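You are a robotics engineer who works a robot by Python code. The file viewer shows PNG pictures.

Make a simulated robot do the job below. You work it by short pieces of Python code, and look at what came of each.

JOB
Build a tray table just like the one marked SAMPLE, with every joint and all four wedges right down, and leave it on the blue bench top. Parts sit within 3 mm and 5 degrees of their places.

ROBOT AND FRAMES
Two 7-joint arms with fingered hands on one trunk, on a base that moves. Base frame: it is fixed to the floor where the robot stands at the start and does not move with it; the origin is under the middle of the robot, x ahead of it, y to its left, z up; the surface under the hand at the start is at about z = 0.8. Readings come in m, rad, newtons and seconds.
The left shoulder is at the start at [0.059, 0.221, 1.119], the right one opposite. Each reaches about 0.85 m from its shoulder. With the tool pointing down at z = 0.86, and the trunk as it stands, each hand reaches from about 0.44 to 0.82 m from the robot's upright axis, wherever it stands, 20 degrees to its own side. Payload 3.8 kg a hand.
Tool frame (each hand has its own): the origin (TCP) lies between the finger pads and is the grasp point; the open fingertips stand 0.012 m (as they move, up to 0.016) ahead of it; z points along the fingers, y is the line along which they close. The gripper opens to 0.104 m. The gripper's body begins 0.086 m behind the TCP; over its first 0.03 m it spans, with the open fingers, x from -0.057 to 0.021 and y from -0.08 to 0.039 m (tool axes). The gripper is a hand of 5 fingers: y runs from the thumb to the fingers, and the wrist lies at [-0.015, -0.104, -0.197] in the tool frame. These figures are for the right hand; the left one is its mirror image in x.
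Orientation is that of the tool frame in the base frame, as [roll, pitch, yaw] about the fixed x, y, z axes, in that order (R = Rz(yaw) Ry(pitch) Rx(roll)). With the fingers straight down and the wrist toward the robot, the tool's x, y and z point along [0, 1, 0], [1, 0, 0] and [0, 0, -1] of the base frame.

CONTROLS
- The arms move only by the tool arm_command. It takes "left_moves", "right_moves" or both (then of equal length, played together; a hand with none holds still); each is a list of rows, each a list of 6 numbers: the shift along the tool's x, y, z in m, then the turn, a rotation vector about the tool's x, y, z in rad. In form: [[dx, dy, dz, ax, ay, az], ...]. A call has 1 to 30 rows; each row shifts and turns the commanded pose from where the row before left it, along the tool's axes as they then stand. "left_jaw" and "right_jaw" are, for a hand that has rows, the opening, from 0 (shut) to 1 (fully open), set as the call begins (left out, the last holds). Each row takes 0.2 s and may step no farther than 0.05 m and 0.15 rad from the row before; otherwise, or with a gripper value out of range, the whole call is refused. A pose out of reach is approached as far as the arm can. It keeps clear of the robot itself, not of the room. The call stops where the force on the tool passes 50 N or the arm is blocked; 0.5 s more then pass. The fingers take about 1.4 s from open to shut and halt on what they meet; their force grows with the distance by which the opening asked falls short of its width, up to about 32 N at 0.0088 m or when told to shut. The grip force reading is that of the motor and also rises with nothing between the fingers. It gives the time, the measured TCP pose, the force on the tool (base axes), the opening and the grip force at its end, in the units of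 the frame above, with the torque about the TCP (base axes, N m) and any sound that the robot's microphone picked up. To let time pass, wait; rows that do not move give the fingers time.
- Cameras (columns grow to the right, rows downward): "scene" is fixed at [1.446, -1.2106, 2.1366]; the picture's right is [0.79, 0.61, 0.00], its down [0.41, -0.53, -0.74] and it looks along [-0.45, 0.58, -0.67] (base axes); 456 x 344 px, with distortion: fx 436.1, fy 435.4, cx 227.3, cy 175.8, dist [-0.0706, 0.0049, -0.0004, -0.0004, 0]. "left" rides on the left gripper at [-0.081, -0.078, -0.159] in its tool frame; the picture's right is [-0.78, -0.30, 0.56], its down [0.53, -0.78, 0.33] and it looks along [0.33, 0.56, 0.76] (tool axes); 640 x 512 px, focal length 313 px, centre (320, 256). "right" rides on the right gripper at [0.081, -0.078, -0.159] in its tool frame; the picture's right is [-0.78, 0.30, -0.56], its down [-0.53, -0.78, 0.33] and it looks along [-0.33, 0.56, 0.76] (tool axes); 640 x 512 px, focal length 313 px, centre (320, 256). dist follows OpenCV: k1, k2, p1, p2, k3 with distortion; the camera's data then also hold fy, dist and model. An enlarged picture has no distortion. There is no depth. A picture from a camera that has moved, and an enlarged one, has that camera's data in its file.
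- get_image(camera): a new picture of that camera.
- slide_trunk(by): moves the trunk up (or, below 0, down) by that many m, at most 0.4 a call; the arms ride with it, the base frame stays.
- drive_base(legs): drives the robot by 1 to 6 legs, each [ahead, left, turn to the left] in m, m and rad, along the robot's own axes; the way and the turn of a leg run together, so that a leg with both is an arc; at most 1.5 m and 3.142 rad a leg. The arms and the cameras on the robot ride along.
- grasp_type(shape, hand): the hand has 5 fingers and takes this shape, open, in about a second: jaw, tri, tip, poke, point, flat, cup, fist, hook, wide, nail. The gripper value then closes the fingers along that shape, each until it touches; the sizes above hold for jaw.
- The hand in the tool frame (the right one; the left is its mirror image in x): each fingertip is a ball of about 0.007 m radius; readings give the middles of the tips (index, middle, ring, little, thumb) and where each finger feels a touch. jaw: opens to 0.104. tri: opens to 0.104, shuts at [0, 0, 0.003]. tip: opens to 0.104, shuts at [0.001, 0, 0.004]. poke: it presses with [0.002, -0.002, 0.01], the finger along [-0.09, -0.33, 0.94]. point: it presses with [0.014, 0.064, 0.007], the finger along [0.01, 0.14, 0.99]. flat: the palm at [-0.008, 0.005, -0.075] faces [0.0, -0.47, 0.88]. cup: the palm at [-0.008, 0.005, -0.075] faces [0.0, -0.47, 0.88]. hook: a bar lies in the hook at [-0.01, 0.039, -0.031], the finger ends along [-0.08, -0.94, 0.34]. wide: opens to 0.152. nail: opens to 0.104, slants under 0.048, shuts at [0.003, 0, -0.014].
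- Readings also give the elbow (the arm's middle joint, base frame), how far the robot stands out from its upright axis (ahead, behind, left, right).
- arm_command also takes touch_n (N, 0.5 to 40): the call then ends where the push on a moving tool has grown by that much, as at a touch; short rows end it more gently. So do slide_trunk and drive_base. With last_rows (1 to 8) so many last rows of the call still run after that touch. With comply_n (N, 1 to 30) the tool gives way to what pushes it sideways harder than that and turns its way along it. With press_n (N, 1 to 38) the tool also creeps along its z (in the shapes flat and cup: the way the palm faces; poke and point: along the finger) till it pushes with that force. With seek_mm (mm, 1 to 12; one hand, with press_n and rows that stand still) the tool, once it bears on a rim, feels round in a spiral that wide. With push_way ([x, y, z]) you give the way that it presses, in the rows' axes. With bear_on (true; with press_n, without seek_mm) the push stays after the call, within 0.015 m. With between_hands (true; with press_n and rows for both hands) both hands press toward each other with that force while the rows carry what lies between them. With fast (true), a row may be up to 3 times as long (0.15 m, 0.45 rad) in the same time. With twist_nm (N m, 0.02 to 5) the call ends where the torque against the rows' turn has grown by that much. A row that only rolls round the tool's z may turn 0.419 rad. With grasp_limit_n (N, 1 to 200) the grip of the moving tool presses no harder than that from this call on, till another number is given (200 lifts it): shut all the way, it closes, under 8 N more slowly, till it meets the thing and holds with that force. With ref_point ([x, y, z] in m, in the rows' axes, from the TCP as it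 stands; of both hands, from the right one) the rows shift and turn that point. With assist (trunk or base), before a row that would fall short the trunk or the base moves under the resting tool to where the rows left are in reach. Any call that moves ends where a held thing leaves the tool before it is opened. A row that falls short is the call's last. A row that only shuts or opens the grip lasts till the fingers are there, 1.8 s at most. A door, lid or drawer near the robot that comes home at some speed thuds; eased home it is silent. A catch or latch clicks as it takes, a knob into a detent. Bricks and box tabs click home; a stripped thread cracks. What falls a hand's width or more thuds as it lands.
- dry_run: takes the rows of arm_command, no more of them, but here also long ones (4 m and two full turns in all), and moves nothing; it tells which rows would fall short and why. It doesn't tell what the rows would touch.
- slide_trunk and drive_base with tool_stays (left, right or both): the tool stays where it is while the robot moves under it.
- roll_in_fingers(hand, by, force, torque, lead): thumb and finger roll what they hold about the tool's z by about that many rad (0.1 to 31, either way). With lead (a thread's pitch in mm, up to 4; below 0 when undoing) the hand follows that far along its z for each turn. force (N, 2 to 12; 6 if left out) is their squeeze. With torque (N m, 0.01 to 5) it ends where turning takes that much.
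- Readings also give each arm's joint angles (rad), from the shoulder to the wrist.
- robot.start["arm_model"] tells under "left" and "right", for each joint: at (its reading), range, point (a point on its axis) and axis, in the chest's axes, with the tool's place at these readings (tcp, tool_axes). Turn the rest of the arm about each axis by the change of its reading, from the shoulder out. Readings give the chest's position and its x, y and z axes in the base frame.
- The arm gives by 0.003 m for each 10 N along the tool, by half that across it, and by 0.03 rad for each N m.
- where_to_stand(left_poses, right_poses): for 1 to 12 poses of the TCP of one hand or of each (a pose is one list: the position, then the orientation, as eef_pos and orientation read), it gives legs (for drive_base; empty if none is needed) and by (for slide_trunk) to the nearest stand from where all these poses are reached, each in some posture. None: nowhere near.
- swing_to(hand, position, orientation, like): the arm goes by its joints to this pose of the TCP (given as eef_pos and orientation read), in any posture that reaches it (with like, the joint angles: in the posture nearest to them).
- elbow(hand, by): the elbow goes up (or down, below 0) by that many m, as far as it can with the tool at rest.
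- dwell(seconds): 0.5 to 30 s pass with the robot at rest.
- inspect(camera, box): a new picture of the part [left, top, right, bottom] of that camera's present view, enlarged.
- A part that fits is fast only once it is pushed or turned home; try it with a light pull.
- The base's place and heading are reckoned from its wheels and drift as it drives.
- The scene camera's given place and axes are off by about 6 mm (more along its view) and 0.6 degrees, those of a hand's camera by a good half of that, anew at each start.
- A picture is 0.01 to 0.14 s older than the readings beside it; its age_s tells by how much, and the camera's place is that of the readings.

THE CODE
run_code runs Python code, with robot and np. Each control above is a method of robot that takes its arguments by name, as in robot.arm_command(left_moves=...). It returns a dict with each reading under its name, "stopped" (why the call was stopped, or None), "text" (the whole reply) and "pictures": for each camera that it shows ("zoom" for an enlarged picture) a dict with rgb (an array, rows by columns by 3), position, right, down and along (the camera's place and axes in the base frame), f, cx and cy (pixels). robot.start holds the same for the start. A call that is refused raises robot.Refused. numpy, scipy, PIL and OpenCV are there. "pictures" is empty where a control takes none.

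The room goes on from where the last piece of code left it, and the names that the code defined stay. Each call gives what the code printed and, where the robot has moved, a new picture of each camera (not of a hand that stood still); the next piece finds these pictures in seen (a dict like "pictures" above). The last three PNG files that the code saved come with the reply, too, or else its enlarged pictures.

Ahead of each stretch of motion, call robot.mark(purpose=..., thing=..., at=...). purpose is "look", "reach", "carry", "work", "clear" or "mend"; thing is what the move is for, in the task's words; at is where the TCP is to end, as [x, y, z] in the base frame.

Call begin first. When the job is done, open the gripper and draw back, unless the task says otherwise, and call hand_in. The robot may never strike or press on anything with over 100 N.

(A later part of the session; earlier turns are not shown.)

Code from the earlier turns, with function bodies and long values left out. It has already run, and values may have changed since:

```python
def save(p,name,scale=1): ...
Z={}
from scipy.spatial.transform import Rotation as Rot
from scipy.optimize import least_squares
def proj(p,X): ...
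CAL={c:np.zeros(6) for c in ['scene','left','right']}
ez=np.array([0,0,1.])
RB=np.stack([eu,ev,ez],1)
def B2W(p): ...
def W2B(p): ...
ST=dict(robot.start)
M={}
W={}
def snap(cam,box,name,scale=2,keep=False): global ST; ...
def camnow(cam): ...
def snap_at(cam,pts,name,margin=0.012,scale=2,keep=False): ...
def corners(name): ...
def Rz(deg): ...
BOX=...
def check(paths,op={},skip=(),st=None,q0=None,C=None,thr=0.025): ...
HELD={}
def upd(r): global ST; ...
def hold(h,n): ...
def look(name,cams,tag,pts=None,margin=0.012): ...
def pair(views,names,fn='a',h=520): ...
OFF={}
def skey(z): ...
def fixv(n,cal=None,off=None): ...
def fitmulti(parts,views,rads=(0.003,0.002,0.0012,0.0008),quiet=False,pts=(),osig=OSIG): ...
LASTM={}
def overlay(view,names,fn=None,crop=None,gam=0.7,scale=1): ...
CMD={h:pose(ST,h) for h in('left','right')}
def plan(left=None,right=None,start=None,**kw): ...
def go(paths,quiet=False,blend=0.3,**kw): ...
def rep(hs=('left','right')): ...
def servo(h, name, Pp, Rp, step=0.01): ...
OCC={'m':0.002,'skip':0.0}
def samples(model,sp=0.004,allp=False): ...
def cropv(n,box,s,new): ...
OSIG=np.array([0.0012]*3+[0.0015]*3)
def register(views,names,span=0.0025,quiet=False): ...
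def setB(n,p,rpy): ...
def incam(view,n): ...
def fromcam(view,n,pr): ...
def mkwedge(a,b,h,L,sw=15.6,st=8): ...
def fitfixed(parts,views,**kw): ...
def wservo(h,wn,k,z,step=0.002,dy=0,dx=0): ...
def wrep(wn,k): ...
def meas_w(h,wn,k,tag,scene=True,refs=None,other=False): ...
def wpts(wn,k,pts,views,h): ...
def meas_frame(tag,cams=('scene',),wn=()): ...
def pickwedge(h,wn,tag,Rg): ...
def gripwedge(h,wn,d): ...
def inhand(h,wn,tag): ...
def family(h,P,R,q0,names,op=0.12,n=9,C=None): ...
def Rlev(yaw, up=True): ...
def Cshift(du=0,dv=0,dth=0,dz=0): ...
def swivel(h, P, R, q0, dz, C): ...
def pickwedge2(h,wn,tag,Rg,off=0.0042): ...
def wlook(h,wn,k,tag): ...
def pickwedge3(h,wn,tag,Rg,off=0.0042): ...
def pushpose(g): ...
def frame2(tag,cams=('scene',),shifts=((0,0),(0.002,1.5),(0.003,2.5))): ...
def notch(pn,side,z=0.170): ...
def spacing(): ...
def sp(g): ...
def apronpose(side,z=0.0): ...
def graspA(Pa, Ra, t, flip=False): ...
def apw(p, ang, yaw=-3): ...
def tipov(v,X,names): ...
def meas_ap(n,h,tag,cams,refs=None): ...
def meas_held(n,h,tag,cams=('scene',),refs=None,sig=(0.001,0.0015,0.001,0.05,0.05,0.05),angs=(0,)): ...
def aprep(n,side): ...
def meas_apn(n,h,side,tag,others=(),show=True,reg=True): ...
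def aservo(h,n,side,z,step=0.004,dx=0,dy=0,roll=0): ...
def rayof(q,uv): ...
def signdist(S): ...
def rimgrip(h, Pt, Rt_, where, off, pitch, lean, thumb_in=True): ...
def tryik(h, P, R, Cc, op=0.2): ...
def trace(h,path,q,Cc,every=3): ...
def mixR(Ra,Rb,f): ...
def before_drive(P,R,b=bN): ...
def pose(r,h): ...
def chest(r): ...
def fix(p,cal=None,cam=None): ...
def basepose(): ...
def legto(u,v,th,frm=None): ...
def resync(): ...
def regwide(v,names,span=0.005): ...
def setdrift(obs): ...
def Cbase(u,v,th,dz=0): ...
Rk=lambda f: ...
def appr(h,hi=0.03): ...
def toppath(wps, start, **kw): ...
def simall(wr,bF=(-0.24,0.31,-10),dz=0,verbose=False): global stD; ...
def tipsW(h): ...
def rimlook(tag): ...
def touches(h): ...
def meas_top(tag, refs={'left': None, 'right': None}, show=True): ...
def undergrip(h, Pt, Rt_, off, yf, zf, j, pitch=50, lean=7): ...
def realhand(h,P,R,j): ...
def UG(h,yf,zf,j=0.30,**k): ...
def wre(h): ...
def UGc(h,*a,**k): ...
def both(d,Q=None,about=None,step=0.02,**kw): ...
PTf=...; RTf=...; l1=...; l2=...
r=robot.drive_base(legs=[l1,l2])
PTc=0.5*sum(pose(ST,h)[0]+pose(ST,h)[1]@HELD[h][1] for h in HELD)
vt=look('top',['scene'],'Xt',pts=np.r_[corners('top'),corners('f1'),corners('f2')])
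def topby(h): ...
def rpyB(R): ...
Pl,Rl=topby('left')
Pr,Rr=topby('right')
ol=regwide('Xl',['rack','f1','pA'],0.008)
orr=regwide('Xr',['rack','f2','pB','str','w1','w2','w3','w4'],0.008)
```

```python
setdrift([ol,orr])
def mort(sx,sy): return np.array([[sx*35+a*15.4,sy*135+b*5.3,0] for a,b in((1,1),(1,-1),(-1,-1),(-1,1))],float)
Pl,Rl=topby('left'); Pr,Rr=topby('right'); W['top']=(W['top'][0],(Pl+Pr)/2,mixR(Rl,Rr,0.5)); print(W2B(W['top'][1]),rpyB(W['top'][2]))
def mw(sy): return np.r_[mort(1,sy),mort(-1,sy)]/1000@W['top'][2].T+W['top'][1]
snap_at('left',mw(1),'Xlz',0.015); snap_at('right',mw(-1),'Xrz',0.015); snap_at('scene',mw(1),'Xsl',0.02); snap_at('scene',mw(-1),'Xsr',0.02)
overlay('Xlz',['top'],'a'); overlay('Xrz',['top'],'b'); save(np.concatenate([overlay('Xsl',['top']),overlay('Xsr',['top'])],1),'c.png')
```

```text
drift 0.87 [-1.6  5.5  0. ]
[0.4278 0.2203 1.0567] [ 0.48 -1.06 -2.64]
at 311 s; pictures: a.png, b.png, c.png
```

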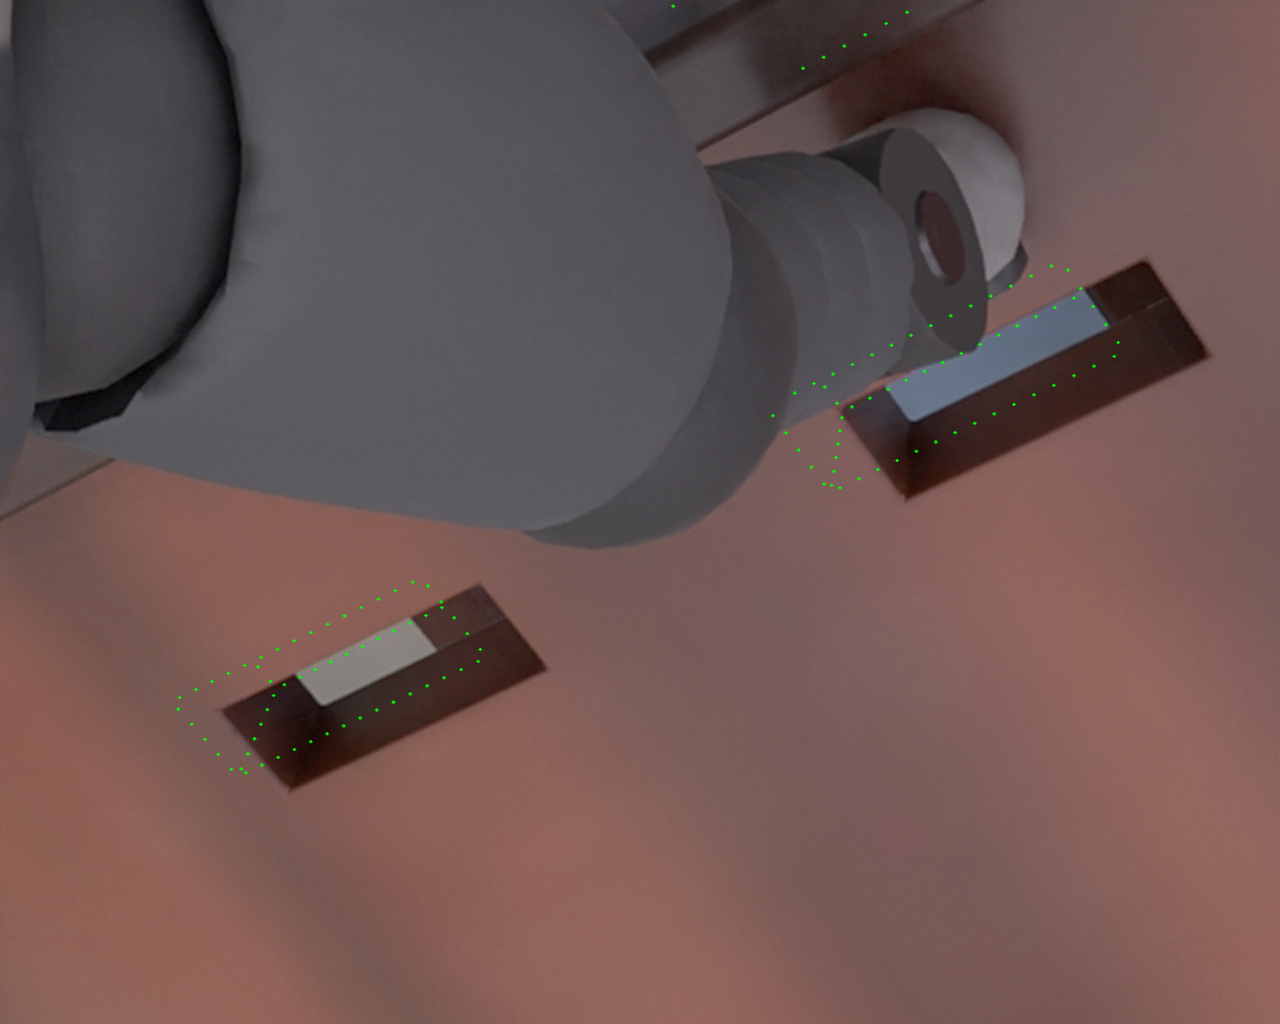

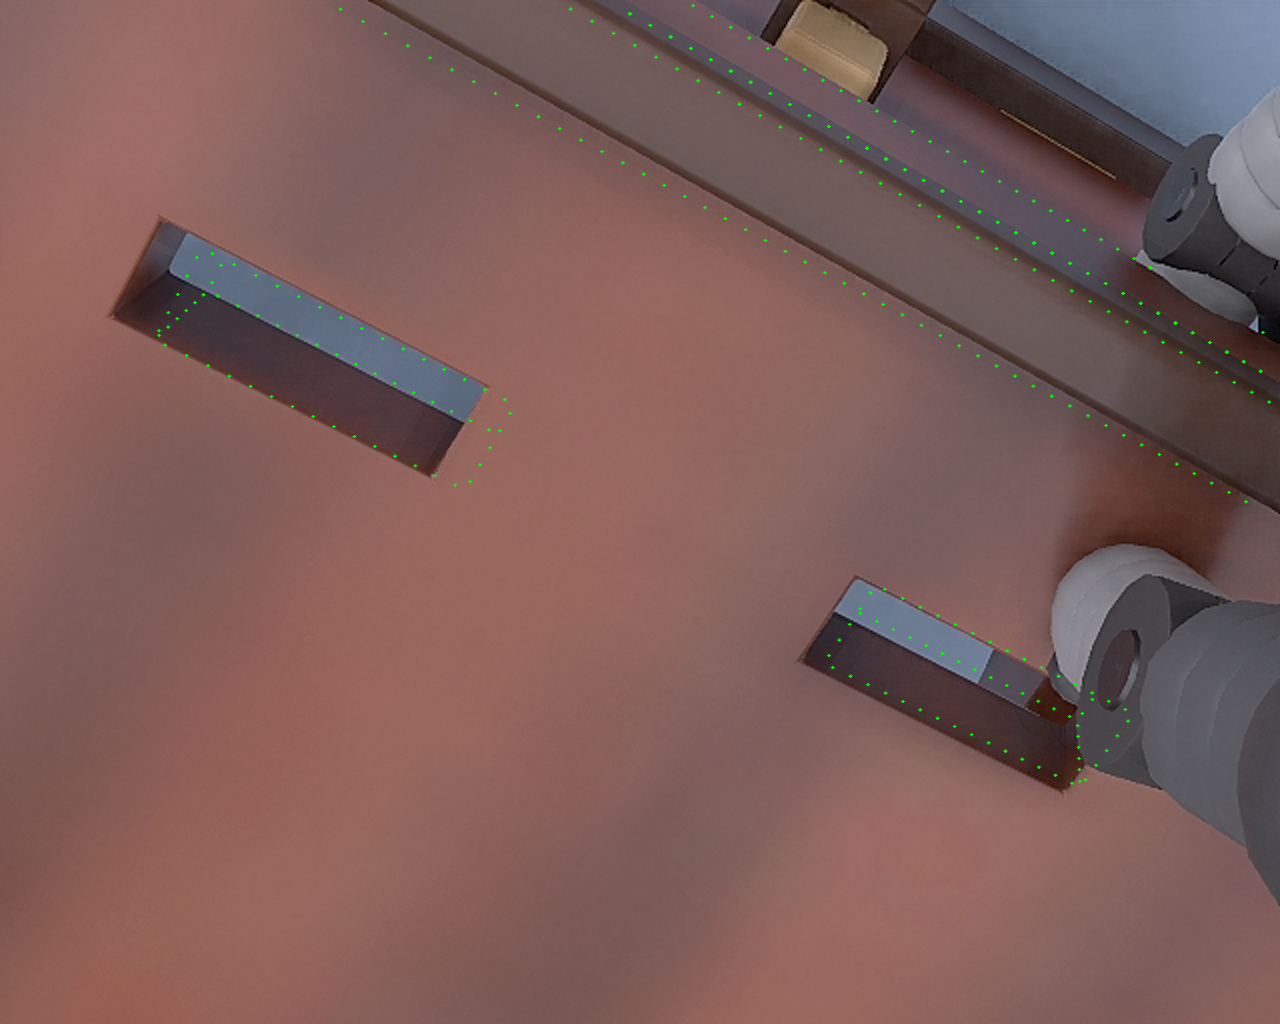

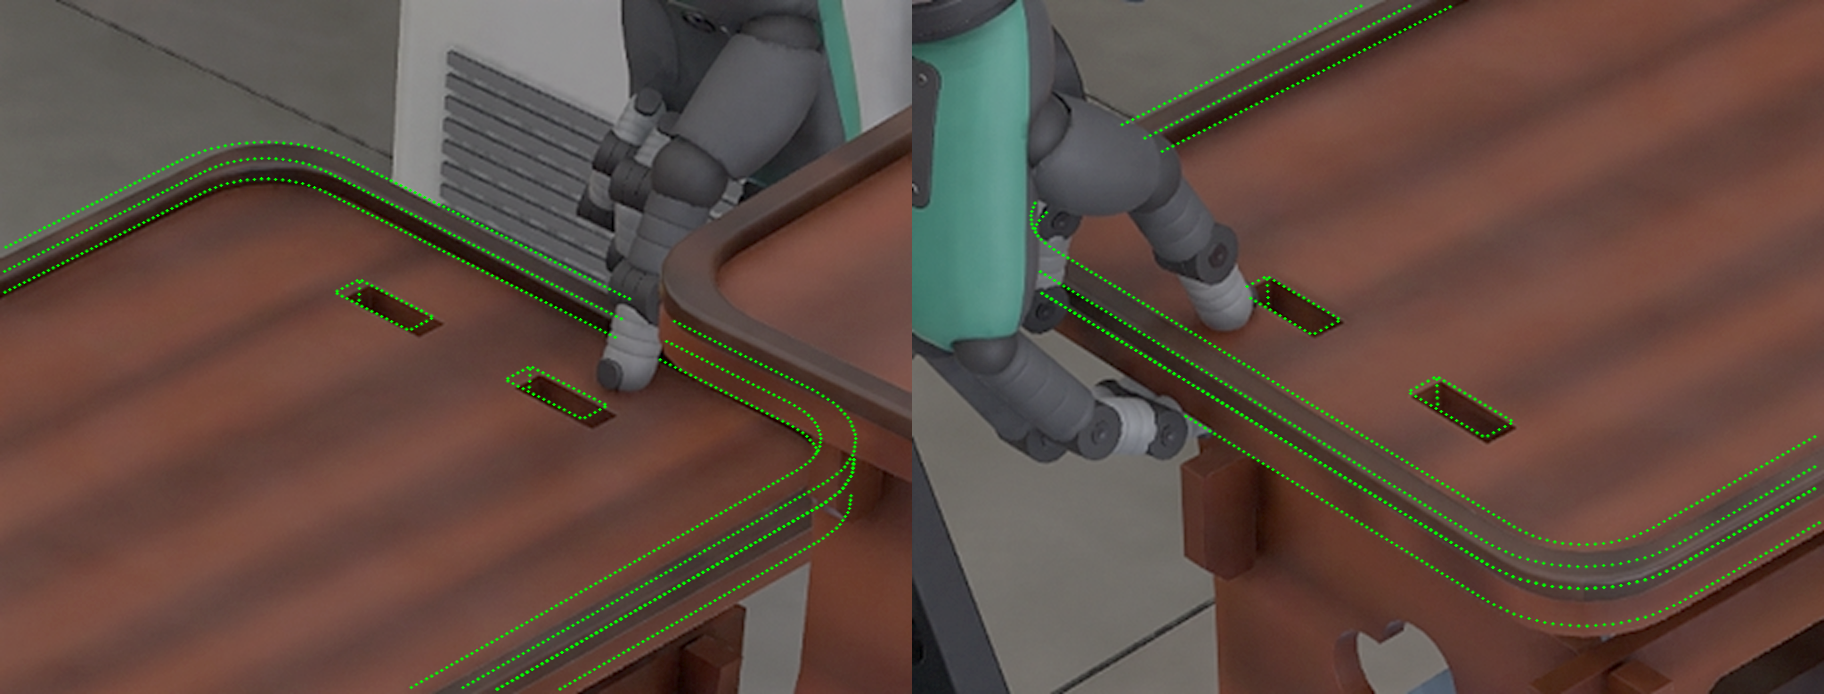

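```python
def cn(sx,sy,a,b): return [sx*35+a*15.4,sy*135+b*5.3,0]
PTS=[('top','Xlz',cn(1,1,1,1),(1146,258)),('top','Xlz',cn(1,1,1,-1),(1211,356)),('top','Xlz',cn(1,1,-1,-1),(905,500)),('top','Xlz',cn(1,1,-1,1),(838,409)),
('top','Xlz',cn(-1,1,1,1),(480,583)),('top','Xlz',cn(-1,1,1,-1),(548,670)),('top','Xlz',cn(-1,1,-1,-1),(290,792)),('top','Xlz',cn(-1,1,-1,1),(220,711)),
('top','Xrz',cn(1,-1,1,-1),(161,216)),('top','Xrz',cn(1,-1,1,1),(109,316)),('top','Xrz',cn(1,-1,-1,1),(432,478)),('top','Xrz',cn(1,-1,-1,-1),(490,386)),
('top','Xrz',cn(-1,-1,1,-1),(856,575)),('top','Xrz',cn(-1,-1,1,1),(797,660)),('top','Xrz',cn(-1,-1,-1,1),(1063,793)),
('top','Xsl',cn(-1,1,1,1),(442,324)),('top','Xsl',cn(-1,1,1,-1),(418,336)),('top','Xsl',cn(1,1,1,1),(616,415)),('top','Xsl',cn(1,1,1,-1),(593,428)),('top','Xsl',cn(1,1,-1,-1),(517,388)),
('top','Xsr',cn(-1,-1,1,1),(1343-912,322)),('top','Xsr',cn(1,-1,1,1),(1516-912,428)),('top','Xsr',cn(1,-1,1,-1),(1489-912,443)),('top','Xsr',cn(1,-1,-1,-1),(1413-912,396))]
# single-camera PnP of the mortise corners: top in each hand camera's frame
def pnp(view,pts,P0,R0,q=None):
    q=q or fixv(view); X=np.array([p[2] for p in pts])/1000; uv=np.array([p[3] for p in pts],float)
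    def r(v): 
        xw=X@(R0@Rot.from_rotvec(v[3:]).as_matrix()).T+P0+v[:3]; return np.r_[((proj(q,xw)-uv)*((xw-q['position'])@q['along'])[:,None]/q['f']/0.0001).ravel(),v[3:]/0.02]
    s=least_squares(r,np.zeros(6),x_scale=0.001); return P0+s.x[:3],R0@Rot.from_rotvec(s.x[3:]).as_matrix(),np.abs(s.fun[:-3]).max()*0.1
for v,sy in(('Xlz',1),('Xrz',-1)):
    P,R,e=pnp(v,[p for p in PTS if p[1]==v],*W['top'][1:]); print(v,W2B(P),rpyB(R),'end',W2B(P+R@np.array([0,sy*0.135,0])),round(e,2))
FX=(1e-5,)*6
W0=dict(W)
s=fitmulti({'top':(0.01,0.01,0.01,0.03,0.03,0.03)},['Xlz','Xrz','Xsl','Xsr'],rads=(),pts=PTS,quiet=True); print(W2B(W['top'][1]),rpyB(W['top'][2]),{k:np.round(o*1000,1) for k,o in OFF.items()})
for p in PTS:
    q=fixv(p[1]); xw=W['top'][1]+W['top'][2]@np.array(p[2])/1000; print(p[1],np.round((proj(q,xw)-np.array(p[3]))*((xw-q['position'])@q['along'])/q['f']*1000,2),end=' ')
print(OSIG)
```

```text
Xlz [0.4363 0.2195 1.0671] [-1.5  -1.46 -2.43] end [0.4421 0.3543 1.0635] 0.2
Xrz [0.4333 0.217  1.0703] [ 4.21 -1.47 -3.86] end [0.4245 0.0827 1.0604] 0.33
[0.4334 0.2172 1.0589] [ 0.29 -0.28 -3.04] {('left', 311.0): array([ 0.3,  0.2,  1.2,  0.3,  0.6, -0.5]), ('right', 311.0): array([-1. , -1.5,  0.9,  1.6, -0.5,  0.1])}
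Xlz [-0.11  0.28] Xlz [-0.39 -0.18] Xlz [-0.13 -0.18] Xlz [0.18 0.15] Xlz [0.25 0.26] Xlz [-0.01 -0.27] Xlz [-0.05 -0.19] Xlz [0.32 0.18] Xrz [0.08 0.42] Xrz [ 0.38 -0.12] Xrz [-0.03 -0.38] Xrz [-0.65  0.05] Xrz [-0.24  0.27] Xrz [ 0.26 -0.2 ] Xrz [ 0.01 -0.33] Xsl [ 0.58 -0.28] Xsl [ 0.25 -0.  ] Xsl [0.23 0.05] Xsl [-0.38  0.17] Xsl [-0.63 -0.17] Xsr [ 0.47 -0.13] Xsr [ 0.21 -0.1 ] Xsr [-0.3   0.02] Xsr [-0.45 -0.11] [0.0012 0.0012 0.0012 0.0015 0.0015 0.0015]
at 311 s; pictures: none, as the robot has not moved
```

```python
print([np.round(np.array(l)*1000,1).tolist() for l in M['top'][0].loops[1:3]],M['top'][0].lo,M['top'][0].hi)
_samples_old=samples
def mortsamp(hx=15.55,hy=5.5,sp=1.5):
    X=[];T=[]
    for sx in(1,-1):
        for sy in(1,-1):
            c=np.array([sx*35,sy*135,0.05])
            for b in(1,-1):
                for x in np.arange(-hx+2,hx-1.9,sp): X.append(c+[x,b*hy,0]); T.append([1,0,0])
                for y in np.linspace(-hy+1.8,hy-1.8,10): X.append(c+[b*hx,y,0]); T.append([0,1,0])
    return np.array(X)/1000,np.array(T,float)
MS=mortsamp()
def samples(model,sp=0.004,allp=False):
    if model is M['top'] and not allp: return MS
    return _samples_old(model,sp,allp)
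OCC0=dict(OCC); print(OCC)
def jointfit(vs,vfix,rads=(0.0015,0.001,0.0007),quiet=False,pts=()):
    pr={'top':(0.003,0.003,0.003,0.02,0.02,0.02)}; pr.update({n:(1e-5,)*6 for n in('rack','f1','f2','pA','pB','a1','a2','str')})
    s=fitmulti(pr,vs+vfix,rads=rads,quiet=True,osig=np.array([0.002]*3+[0.003]*3),pts=pts)
    if not quiet: print('score',round(s),'top',W2B(W['top'][1]),rpyB(W['top'][2]),[(d[0],len(d[1])) for d in LASTM['top']],{k:np.round(o*1000,1).tolist() for k,o in OFF.items() if k[1]>=ST['time']-0.2})
    return s
OCC['m']=-0.002
jointfit(['Xlz','Xrz','Xsl','Xsr'],['Xl','Xr'],rads=(0.003,0.0015,0.001,0.0007),pts=PTS)
jointfit(['Xlz','Xrz','Xsl','Xsr'],['Xl','Xr'])
AL=['top','rack','f1','f2','pA','pB','a1','a2','str']
overlay('Xl',AL,'a'); overlay('Xr',AL,'b'); save(np.concatenate([overlay('Xsl',AL),overlay('Xsr',AL)],1),'c.png')
```

```text
[[[-50.4, -140.3], [-19.6, -140.3], [-19.6, -129.7], [-50.4, -129.7]], [[-50.4, 129.7], [-19.6, 129.7], [-19.6, 140.3], [-50.4, 140.3]]] -0.012 0.0
{'m': -0.0025, 'skip': 0.004}
score 871 top [0.434  0.2165 1.0592] [ 0.3  -0.61 -3.05] [('Xlz', 116), ('Xrz', 108), ('Xsl', 116), ('Xsr', 112), ('Xl', 116), ('Xr', 109)] {('left', 311.0): [1.0, 1.4, 1.1, 3.0, 1.9, 0.1], ('right', 311.0): [-2.1, -2.5, 1.0, 0.5, 2.6, -3.9]}
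score 877 top [0.434  0.2164 1.0592] [ 0.31 -0.66 -3.11] [('Xlz', 116), ('Xrz', 108), ('Xsl', 116), ('Xsr', 112), ('Xl', 116), ('Xr', 108)] {('left', 311.0): [1.4, 1.5, 0.8, 3.3, 1.2, 0.4], ('right', 311.0): [-1.8, -2.5, 1.1, 0.6, 1.7, -3.9]}
at 311 s; pictures: a.png, b.png, c.png
```

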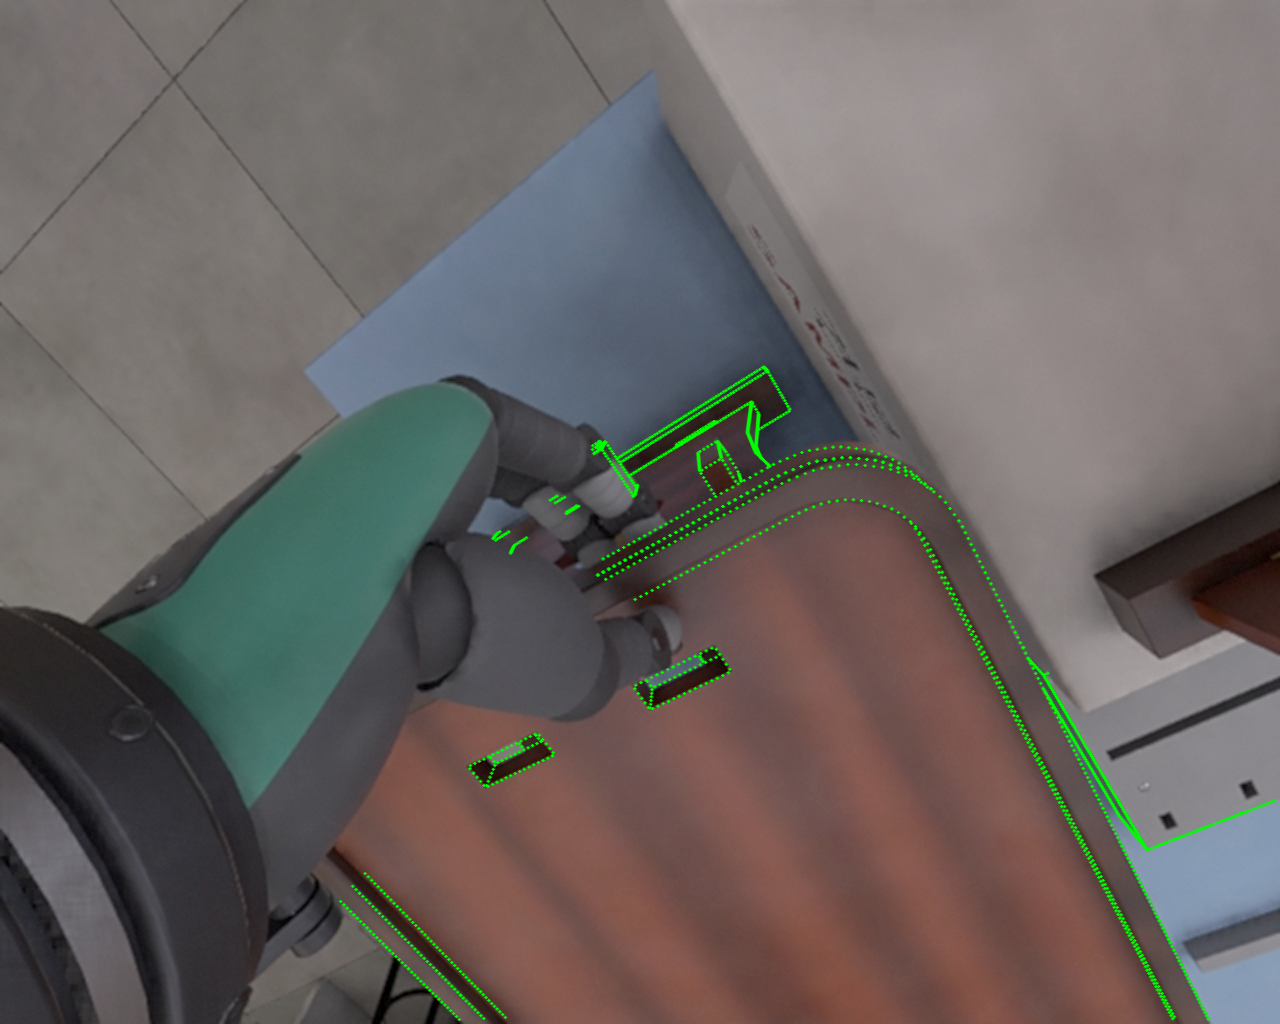

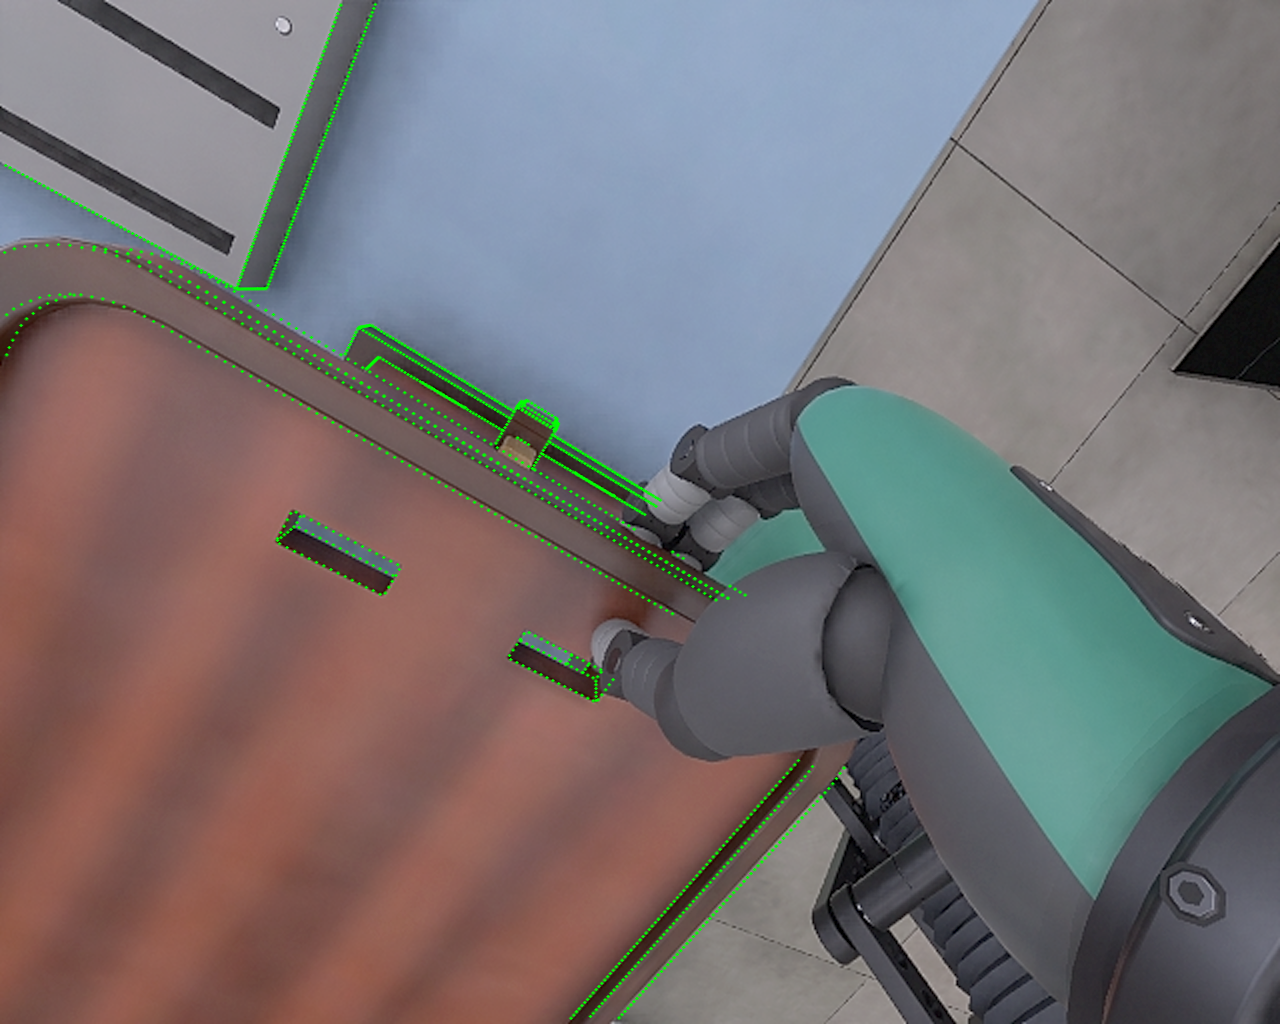

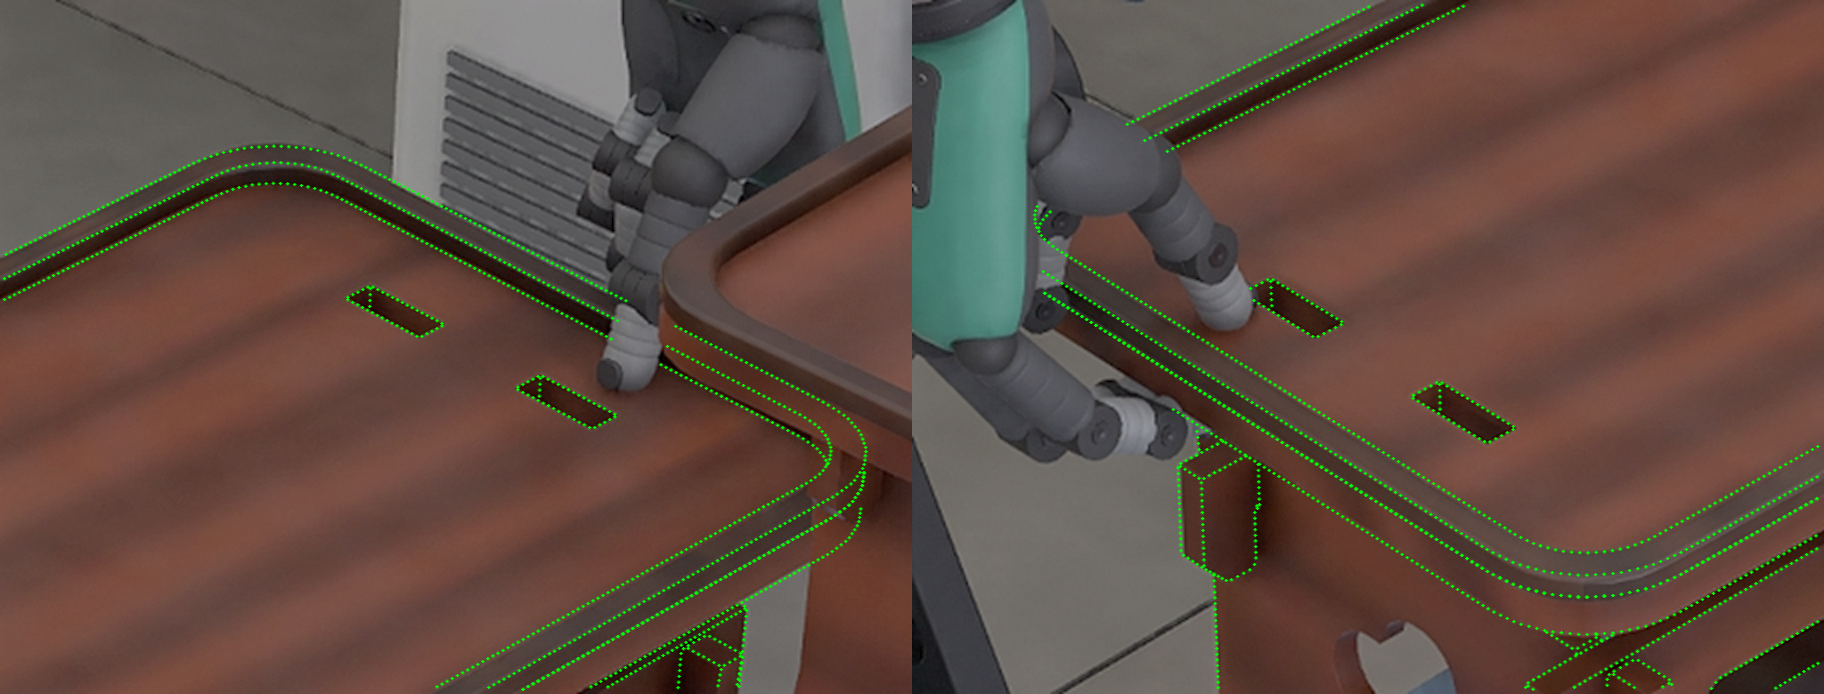

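```python
hold('left','top'); hold('right','top')
print(W2B(PTf),rpyB(RTf))
def topto(P,R,step=0.01):
    return {h:servo(h,'top',P,R,step) for h in('left','right')}
a=topto(PTf+ez*0.030,RTf,0.008); b=topto(PTf+ez*0.019,RTf,0.004); c=topto(PTf,RTf,0.004)
p=plan(left=[a['left'],b['left'],c['left']],right=[a['right'],b['right'],c['right']],rstep=0.012)
check(p,skip=('top',),thr=0.035)
_,PT,RT=W['top']
for h in('left','right'): print(h,np.round((tipsW(h)-PT)@RT*1000,1).tolist()); print(np.round(RB.T@(CMD[h][0]-pose(ST,h)[0])*1000,1))
print(BOX)
for n in('a1','a2'): X=(corners(n)-PTf)@RTf*1000; print(n,np.round(X.min(0),1),np.round(X.max(0),1))
rep()
```

```text
[0.4366 0.2307 1.0047] [ 0.    0.   -2.25]
rows 14 ikerr {'left': np.float64(0.0001), 'right': np.float64(0.0001)} margin {'left': 0.44, 'right': 0.14} {'left': [1.34, 0.7, -1.15, 1.06, 1.42, -1.48, 2.15], 'right': [1.12, 0.24, -0.61, 1.04, 0.89, -1.77, 1.9]}
  close: {('left', 'sample'): (0.026, 'cam', 13), ('left', 'pA'): (0.01, 'th', 12), ('left', 'a1'): (0.018, 'i', 13), ('right', 'pB'): (0.004, 'th', 13), ('right', 'a2'): (0.005, 'm', 13)}
left [[47.3, 176.6, -18.3], [29.0, 174.0, -17.3], [38.1, 158.8, 4.1]]
[0. 0. 0.]
right [[-37.4, -169.9, -17.1], [-55.4, -165.3, -16.0], [-45.3, -151.4, 6.1]]
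[0. 0. 0.]
{'bench': ((0.293, -0.58, 0.7), (0.85, 0.58, 0.8005)), 'box': ((0.588, 0.21, 0.8), (0.836, 0.55, 1.0)), 'sample': ((0.597, 0.205, 1.0), (0.865, 0.575, 1.215)), 'rack': ((0.608, -0.1, 0.8), (0.827, 0.089, 0.838))}
a1 [  66.3 -160.3  -52.6] [ 77.2 159.7 -12.4]
a2 [ -77.8 -160.2  -52.9] [-67.  159.8 -12.5]
left B [0.4809 0.3779 1.0622] F [-0.   0.4 -3.6] T [-0.35  0.01  0.01] op 0.0162 grip 15.9 q [ 1.43  0.68 -1.13  1.08  1.43 -1.57  2.18]
right B [0.3789 0.0629 1.06  ] F [ 0.3 -0.1 -4.1] T [ 0.41 -0.05  0.01] op 0.0188 grip 16.3 q [ 1.18  0.27 -0.58  1.09  0.92 -1.86  1.93]
t 311.0 stopped None ['left_touch: [[-0.0095, 0.0233, -0.0045], [0.0097, 0.0176, 0.0011], -, -, [0.0012, -0.0019, 0.005]]', 'right_touch: [[0.0108, 0.0251, -0.0069], [-0.0078, 0.0158, 0.0012], -, -, [-0.0018, -0.0028, 0.0052]]']
at 311 s; pictures: none, as the robot has not moved
```

```python
RTf=RB@Rz(-2.33)
a=topto(PTf+ez*0.032,RTf,0.006); b=topto(PTf+ez*0.018,RTf,0.004)
p=plan(left=[a['left'],b['left']],right=[a['right'],b['right']],rstep=0.012)
robot.mark(purpose='carry',thing='tray top',at=[float(x) for x in b['right'][0]])
r=go(p,blend=0)
def hoverlook(tag,show=True):
    Pl,Rl=topby('left'); Pr,Rr=topby('right'); W['top']=('top',(Pl+Pr)/2,mixR(Rl,Rr,0.5)); print('by hands',W2B(Pl),rpyB(Rl),W2B(Pr),rpyB(Rr))
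    snap('left',[0,0,640,512],tag+'l',2); snap('right',[0,0,640,512],tag+'r',2)
    snap_at('left',mw(1),tag+'lz',0.015); snap_at('right',mw(-1),tag+'rz',0.015); snap_at('scene',mw(1),tag+'sl',0.02); snap_at('scene',mw(-1),tag+'sr',0.02)
    for h in('left','right'): OFF[skey(Z[tag+h[0]])]=LOFF[h].copy()
    vs=[tag+x for x in('lz','rz','sl','sr')]; vf=[tag+'l',tag+'r']
    jointfit(vs,vf,rads=(0.003,0.002,0.0012,0.0007))
    for h in('left','right'): LOFF[h]=OFF[skey(Z[tag+h[0]])].copy()
    print('rel. to seat mm',np.round((W['top'][1]-PTf)@RTf*1000,1),'deg',np.round(np.degrees(Rot.from_matrix(RTf.T@W['top'][2]).as_rotvec()),2))
    if show: overlay(tag+'lz',AL,'a'); overlay(tag+'rz',AL,'b'); save(np.concatenate([overlay(tag+'sl',AL),overlay(tag+'sr',AL)],1),'c.png')
LOFF={h:OFF[(h,311.0)].copy() for h in('left','right')}
hoverlook('Y')
```

```text
left B [0.5002 0.3873 1.0255] F [ 1.   0.8 -4.1] T [-0.33  0.08  0.  ] op 0.017 grip 16.1 q [ 1.41  0.58 -1.14  0.83  1.42 -1.53  1.94]
right B [0.3673 0.0863 1.0252] F [-0.1 -0.7 -4. ] T [ 0.36 -0.03  0.  ] op 0.0188 grip 16.5 q [ 1.05  0.27 -0.57  1.24  0.88 -1.84  2.1 ]
t 314.3 stopped None ['left_touch: [[-0.0106, 0.0236, -0.0037], [0.0089, 0.0171, -0.0005], -, -, [0.001, -0.0016, 0.0063]]', 'right_touch: [[0.0098, 0.0251, -0.0073], [-0.0081, 0.016, 0.0013], -, -, [-0.0018, -0.003, 0.0057]]']
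  err left [0.8 0.5 1.1] mm [ 0.06 -0.12  0.09] deg
  err right [0.8 2.8 0.3] mm [-0.    0.17  0.25] deg
by hands [0.4376 0.2311 1.0235] [ 0.08 -0.11 -8.74] [0.4367 0.2338 1.0228] [-0.03  0.17 -8.58]
score 830 top [0.4373 0.2317 1.023 ] [-0.04  0.49 -9.  ] [('Ylz', 115), ('Yrz', 107), ('Ysl', 116), ('Ysr', 111), ('Yl', 116), ('Yr', 107)] {('left', 314.3): [2.2, 3.4, 0.2, 4.7, 0.1, -1.8], ('right', 314.3): [-0.8, -3.7, -0.0, 0.4, -2.2, -1.0]}
rel. to seat mm [ 0.5  1.1 18.3] deg [-0.04  0.49 -0.17]
at 314 s; pictures: scene, right, left, a.png, b.png, c.png
```

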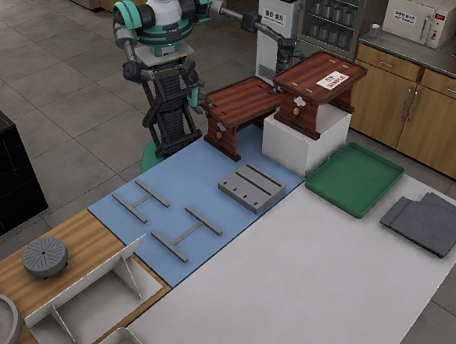

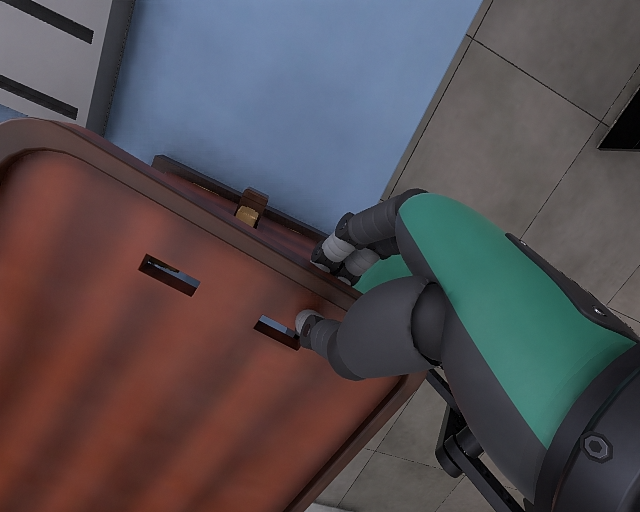

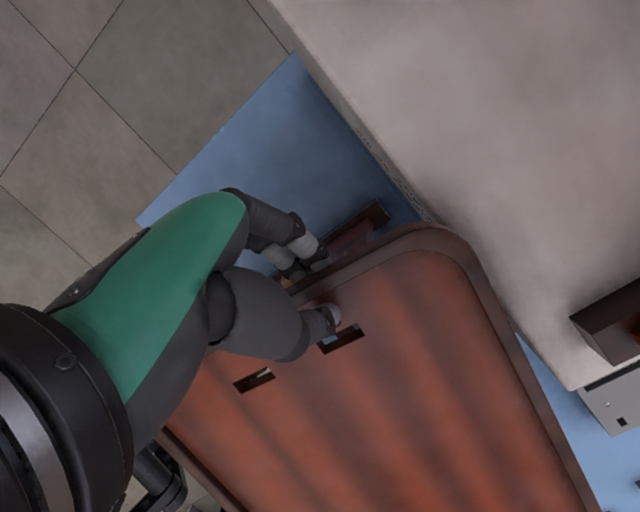

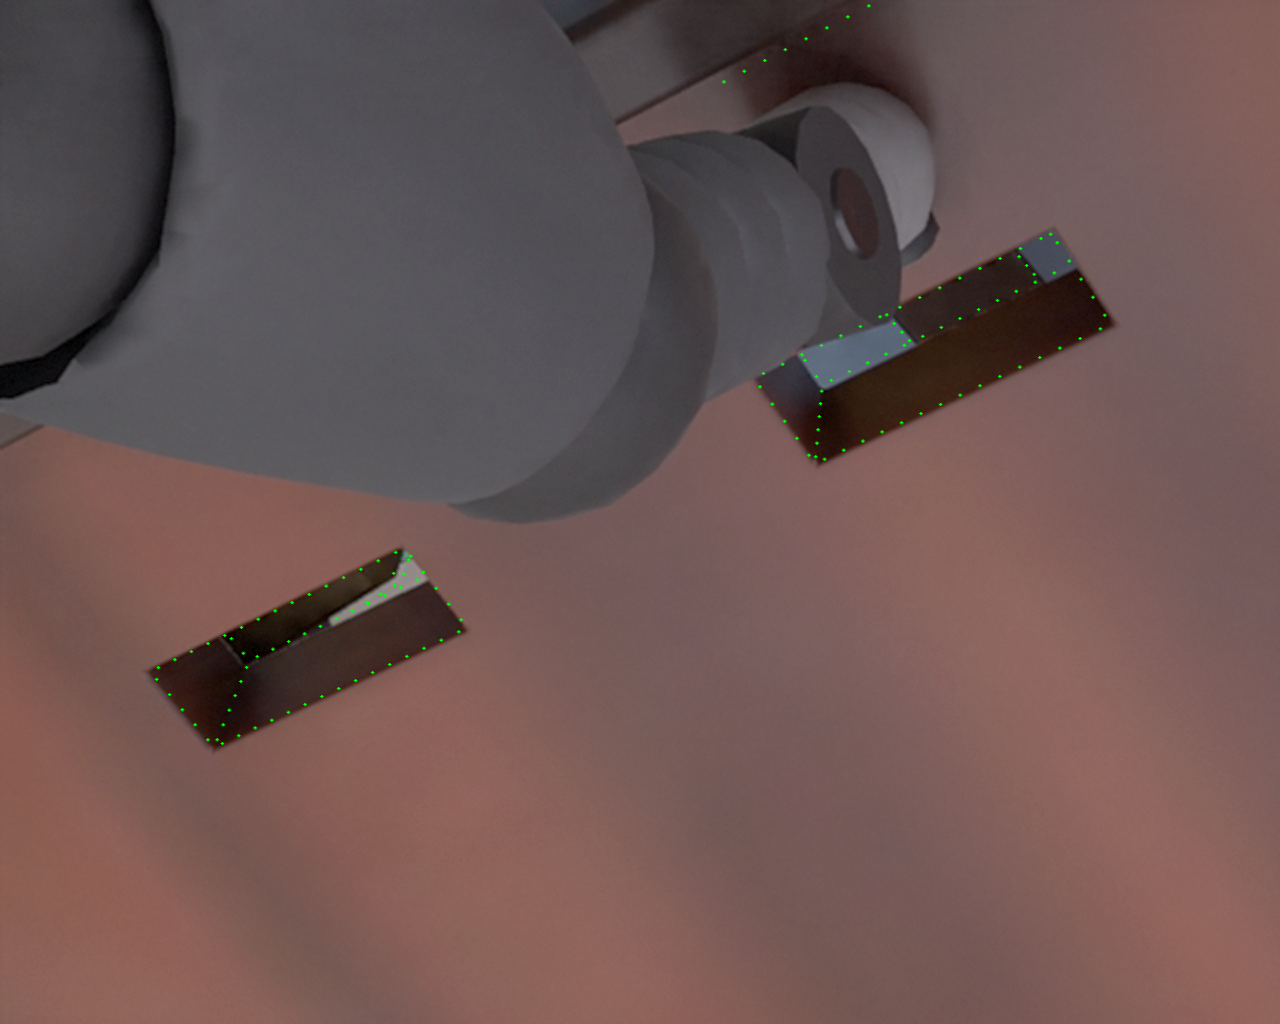

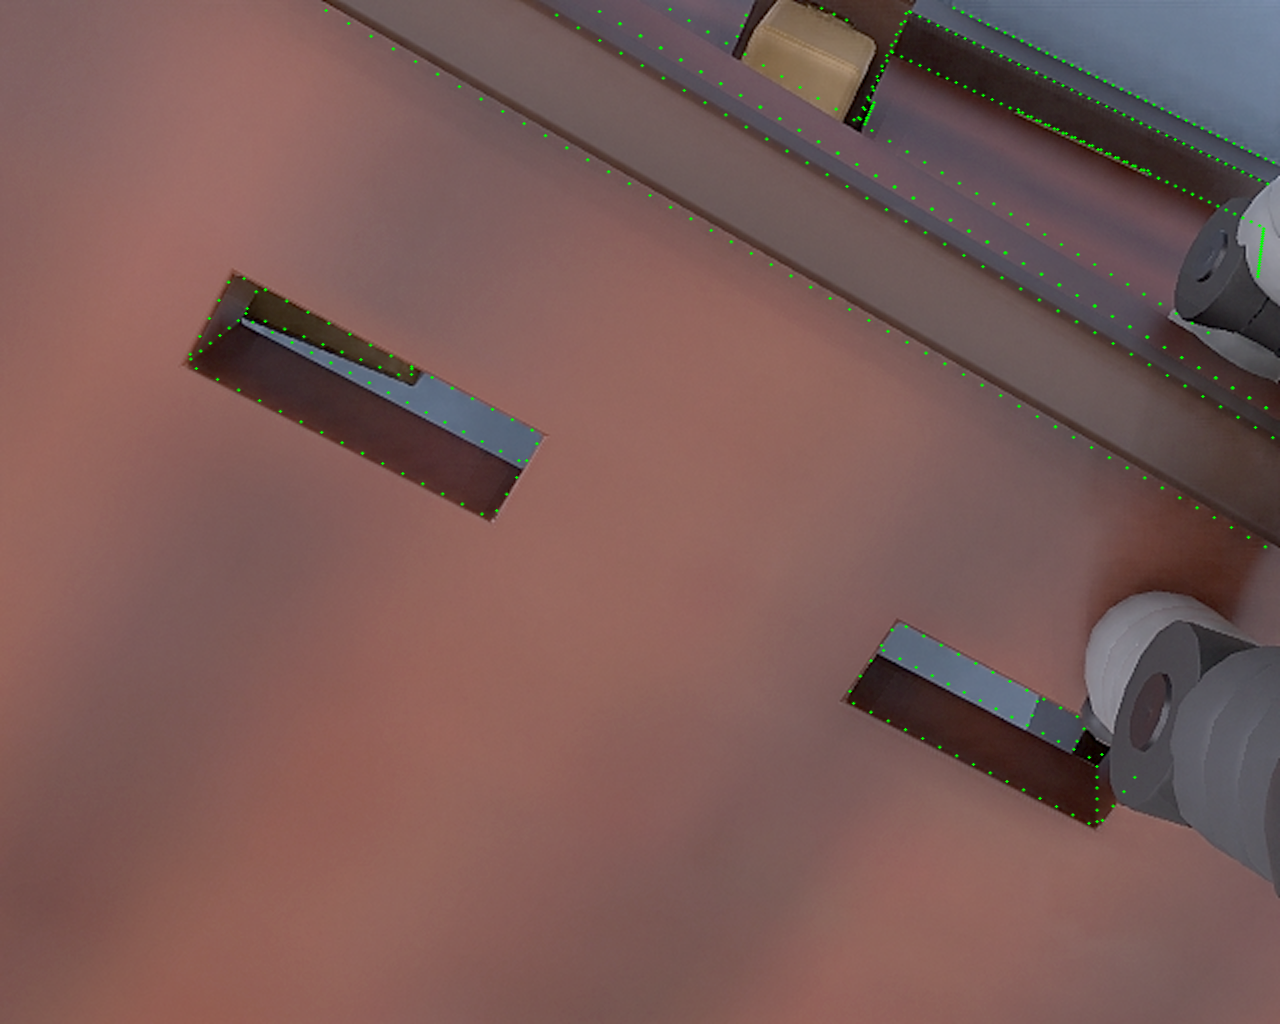

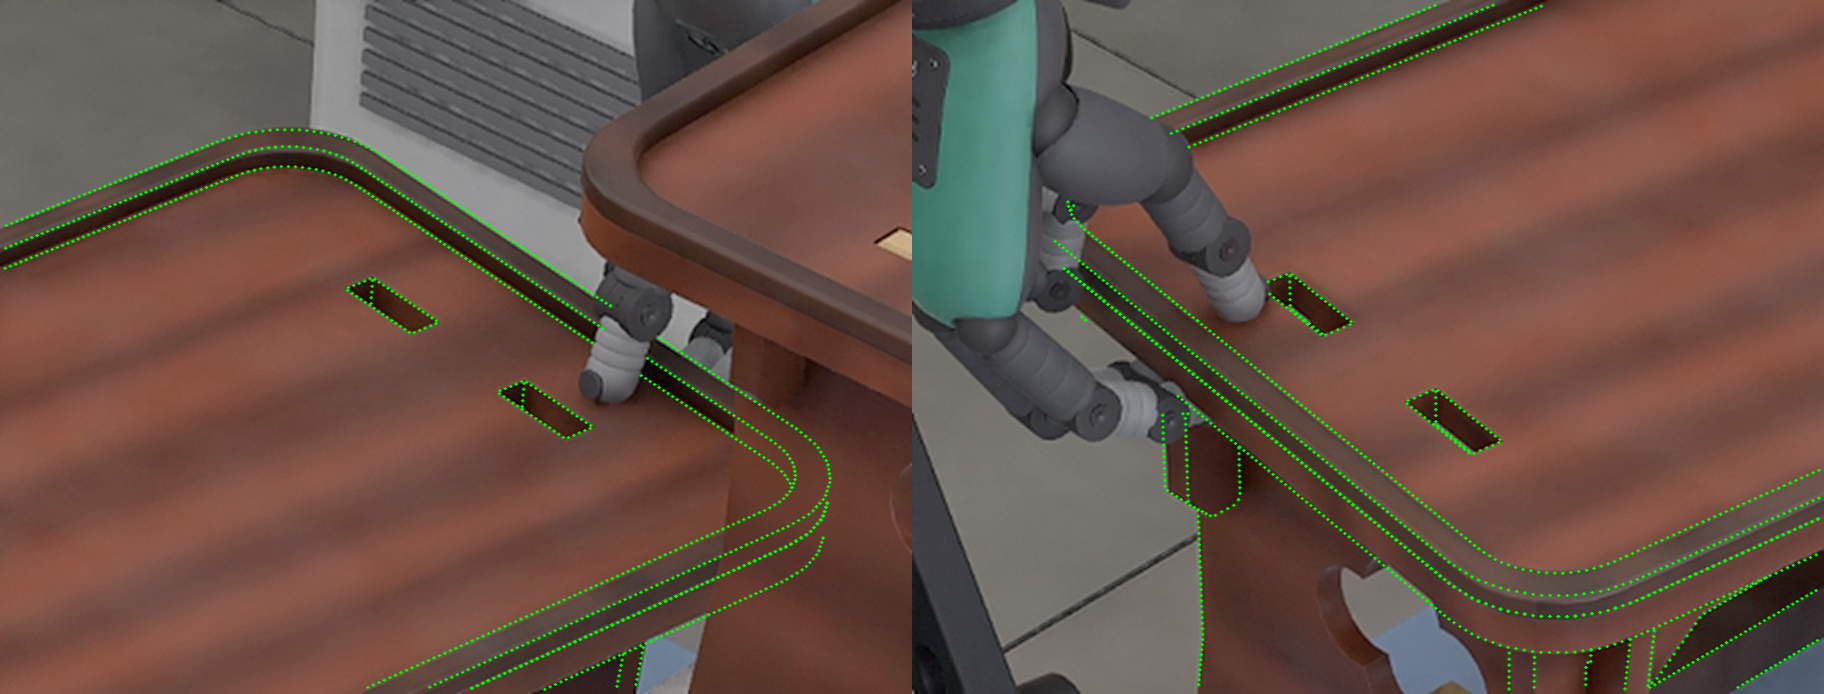

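```python
RTf=Rz(-2.33); print(rpyB(RTf))
hold('left','top'); hold('right','top')
check({h:[pose(ST,h)] for h in('left','right')},skip=('top',),thr=0.035)
def toparc(P1,R1,n):
    _,P0,R0=W['top']; out={'left':[],'right':[]}
    for k in range(1,n+1):
        f=k/n; P=P0+(P1-P0)*f; R=mixR(R0,R1,f)
        for h in out: out[h].append(servo(h,'top',P,R,0.004))
    return out
wp=toparc(PTf+ez*0.0165,RTf,3); p=plan(**wp,rstep=0.02)
check(p,skip=('top',),thr=0.035)
print([ (h,np.round(RB.T@(CMD[h][0]-pose(ST,h)[0])*1000,1)) for h in CMD])
```

```text
[ 0.    0.   -2.33]
rows 1 ikerr {'left': np.float64(0.0), 'right': np.float64(0.0)} margin {'left': 0.48, 'right': 0.16} {'left': [1.41, 0.58, -1.14, 0.84, 1.42, -1.53, 1.95], 'right': [1.05, 0.28, -0.57, 1.24, 0.88, -1.85, 2.1]}
  close: {('left', 'sample'): (-0.001, 'cam', 0), ('left', 'pA'): (0.019, 'th', 0), ('left', 'a1'): (0.009, 'i', 0), ('right', 'pB'): (0.013, 'm', 0), ('right', 'a2'): (0.007, 'm', 0)}
rows 8 ikerr {'left': np.float64(0.0001), 'right': np.float64(0.0001)} margin {'left': 0.48, 'right': 0.16} {'left': [1.35, 0.71, -1.13, 1.1, 1.41, -1.51, 2.18], 'right': [1.13, 0.25, -0.6, 1.07, 0.89, -1.8, 1.91]}
  close: {('left', 'sample'): (0.0, 'cam', 0), ('left', 'pA'): (0.018, 'th', 2), ('left', 'a1'): (0.008, 'i', 0), ('right', 'pB'): (0.016, 'm', 0), ('right', 'a2'): (0.006, 'm', 3)}
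[('left', array([-0.8, -0.5, -1.1])), ('right', array([-0.8, -2.8, -0.3]))]
at 314 s; pictures: none, as the robot has not moved
```

```python
cam=camnow('left')['position']; print(W2B(fix(camnow('left'))['position']))
z=snap_at('scene',np.array([B2W([0.6,0.3,1.2]),B2W([0.55,0.45,1.25]),B2W([0.86,0.57,1.2]),B2W([0.86,0.2,1.0])]),'Ysamp',0.03); save(z,'a.png')
print([k for k in Z if Z[k]['cam']=='scene'][:40])
```

```text
[0.573  0.455  1.1945]
['s1', 's2', 's3', 's4', 's5', 's6', 's7', 's8', 's9', 's10', 's11', 's12', 's13', 's14', 's15', 'S16', 'S17', 'A1s', 'A2s', 'A3s', 'A4s', 'A7s', 'A8s', 'A9s', 'A11s', 'B1s', 'B2s', 'B3as', 'B3bs', 'B4as', 'B4bs', 'B5as', 'B5bs', 'hcleft', 'hcright', 'C1s', 'C5s', 'C6s', 'C7s', 'C8as']
at 314 s; pictures: a.png
```

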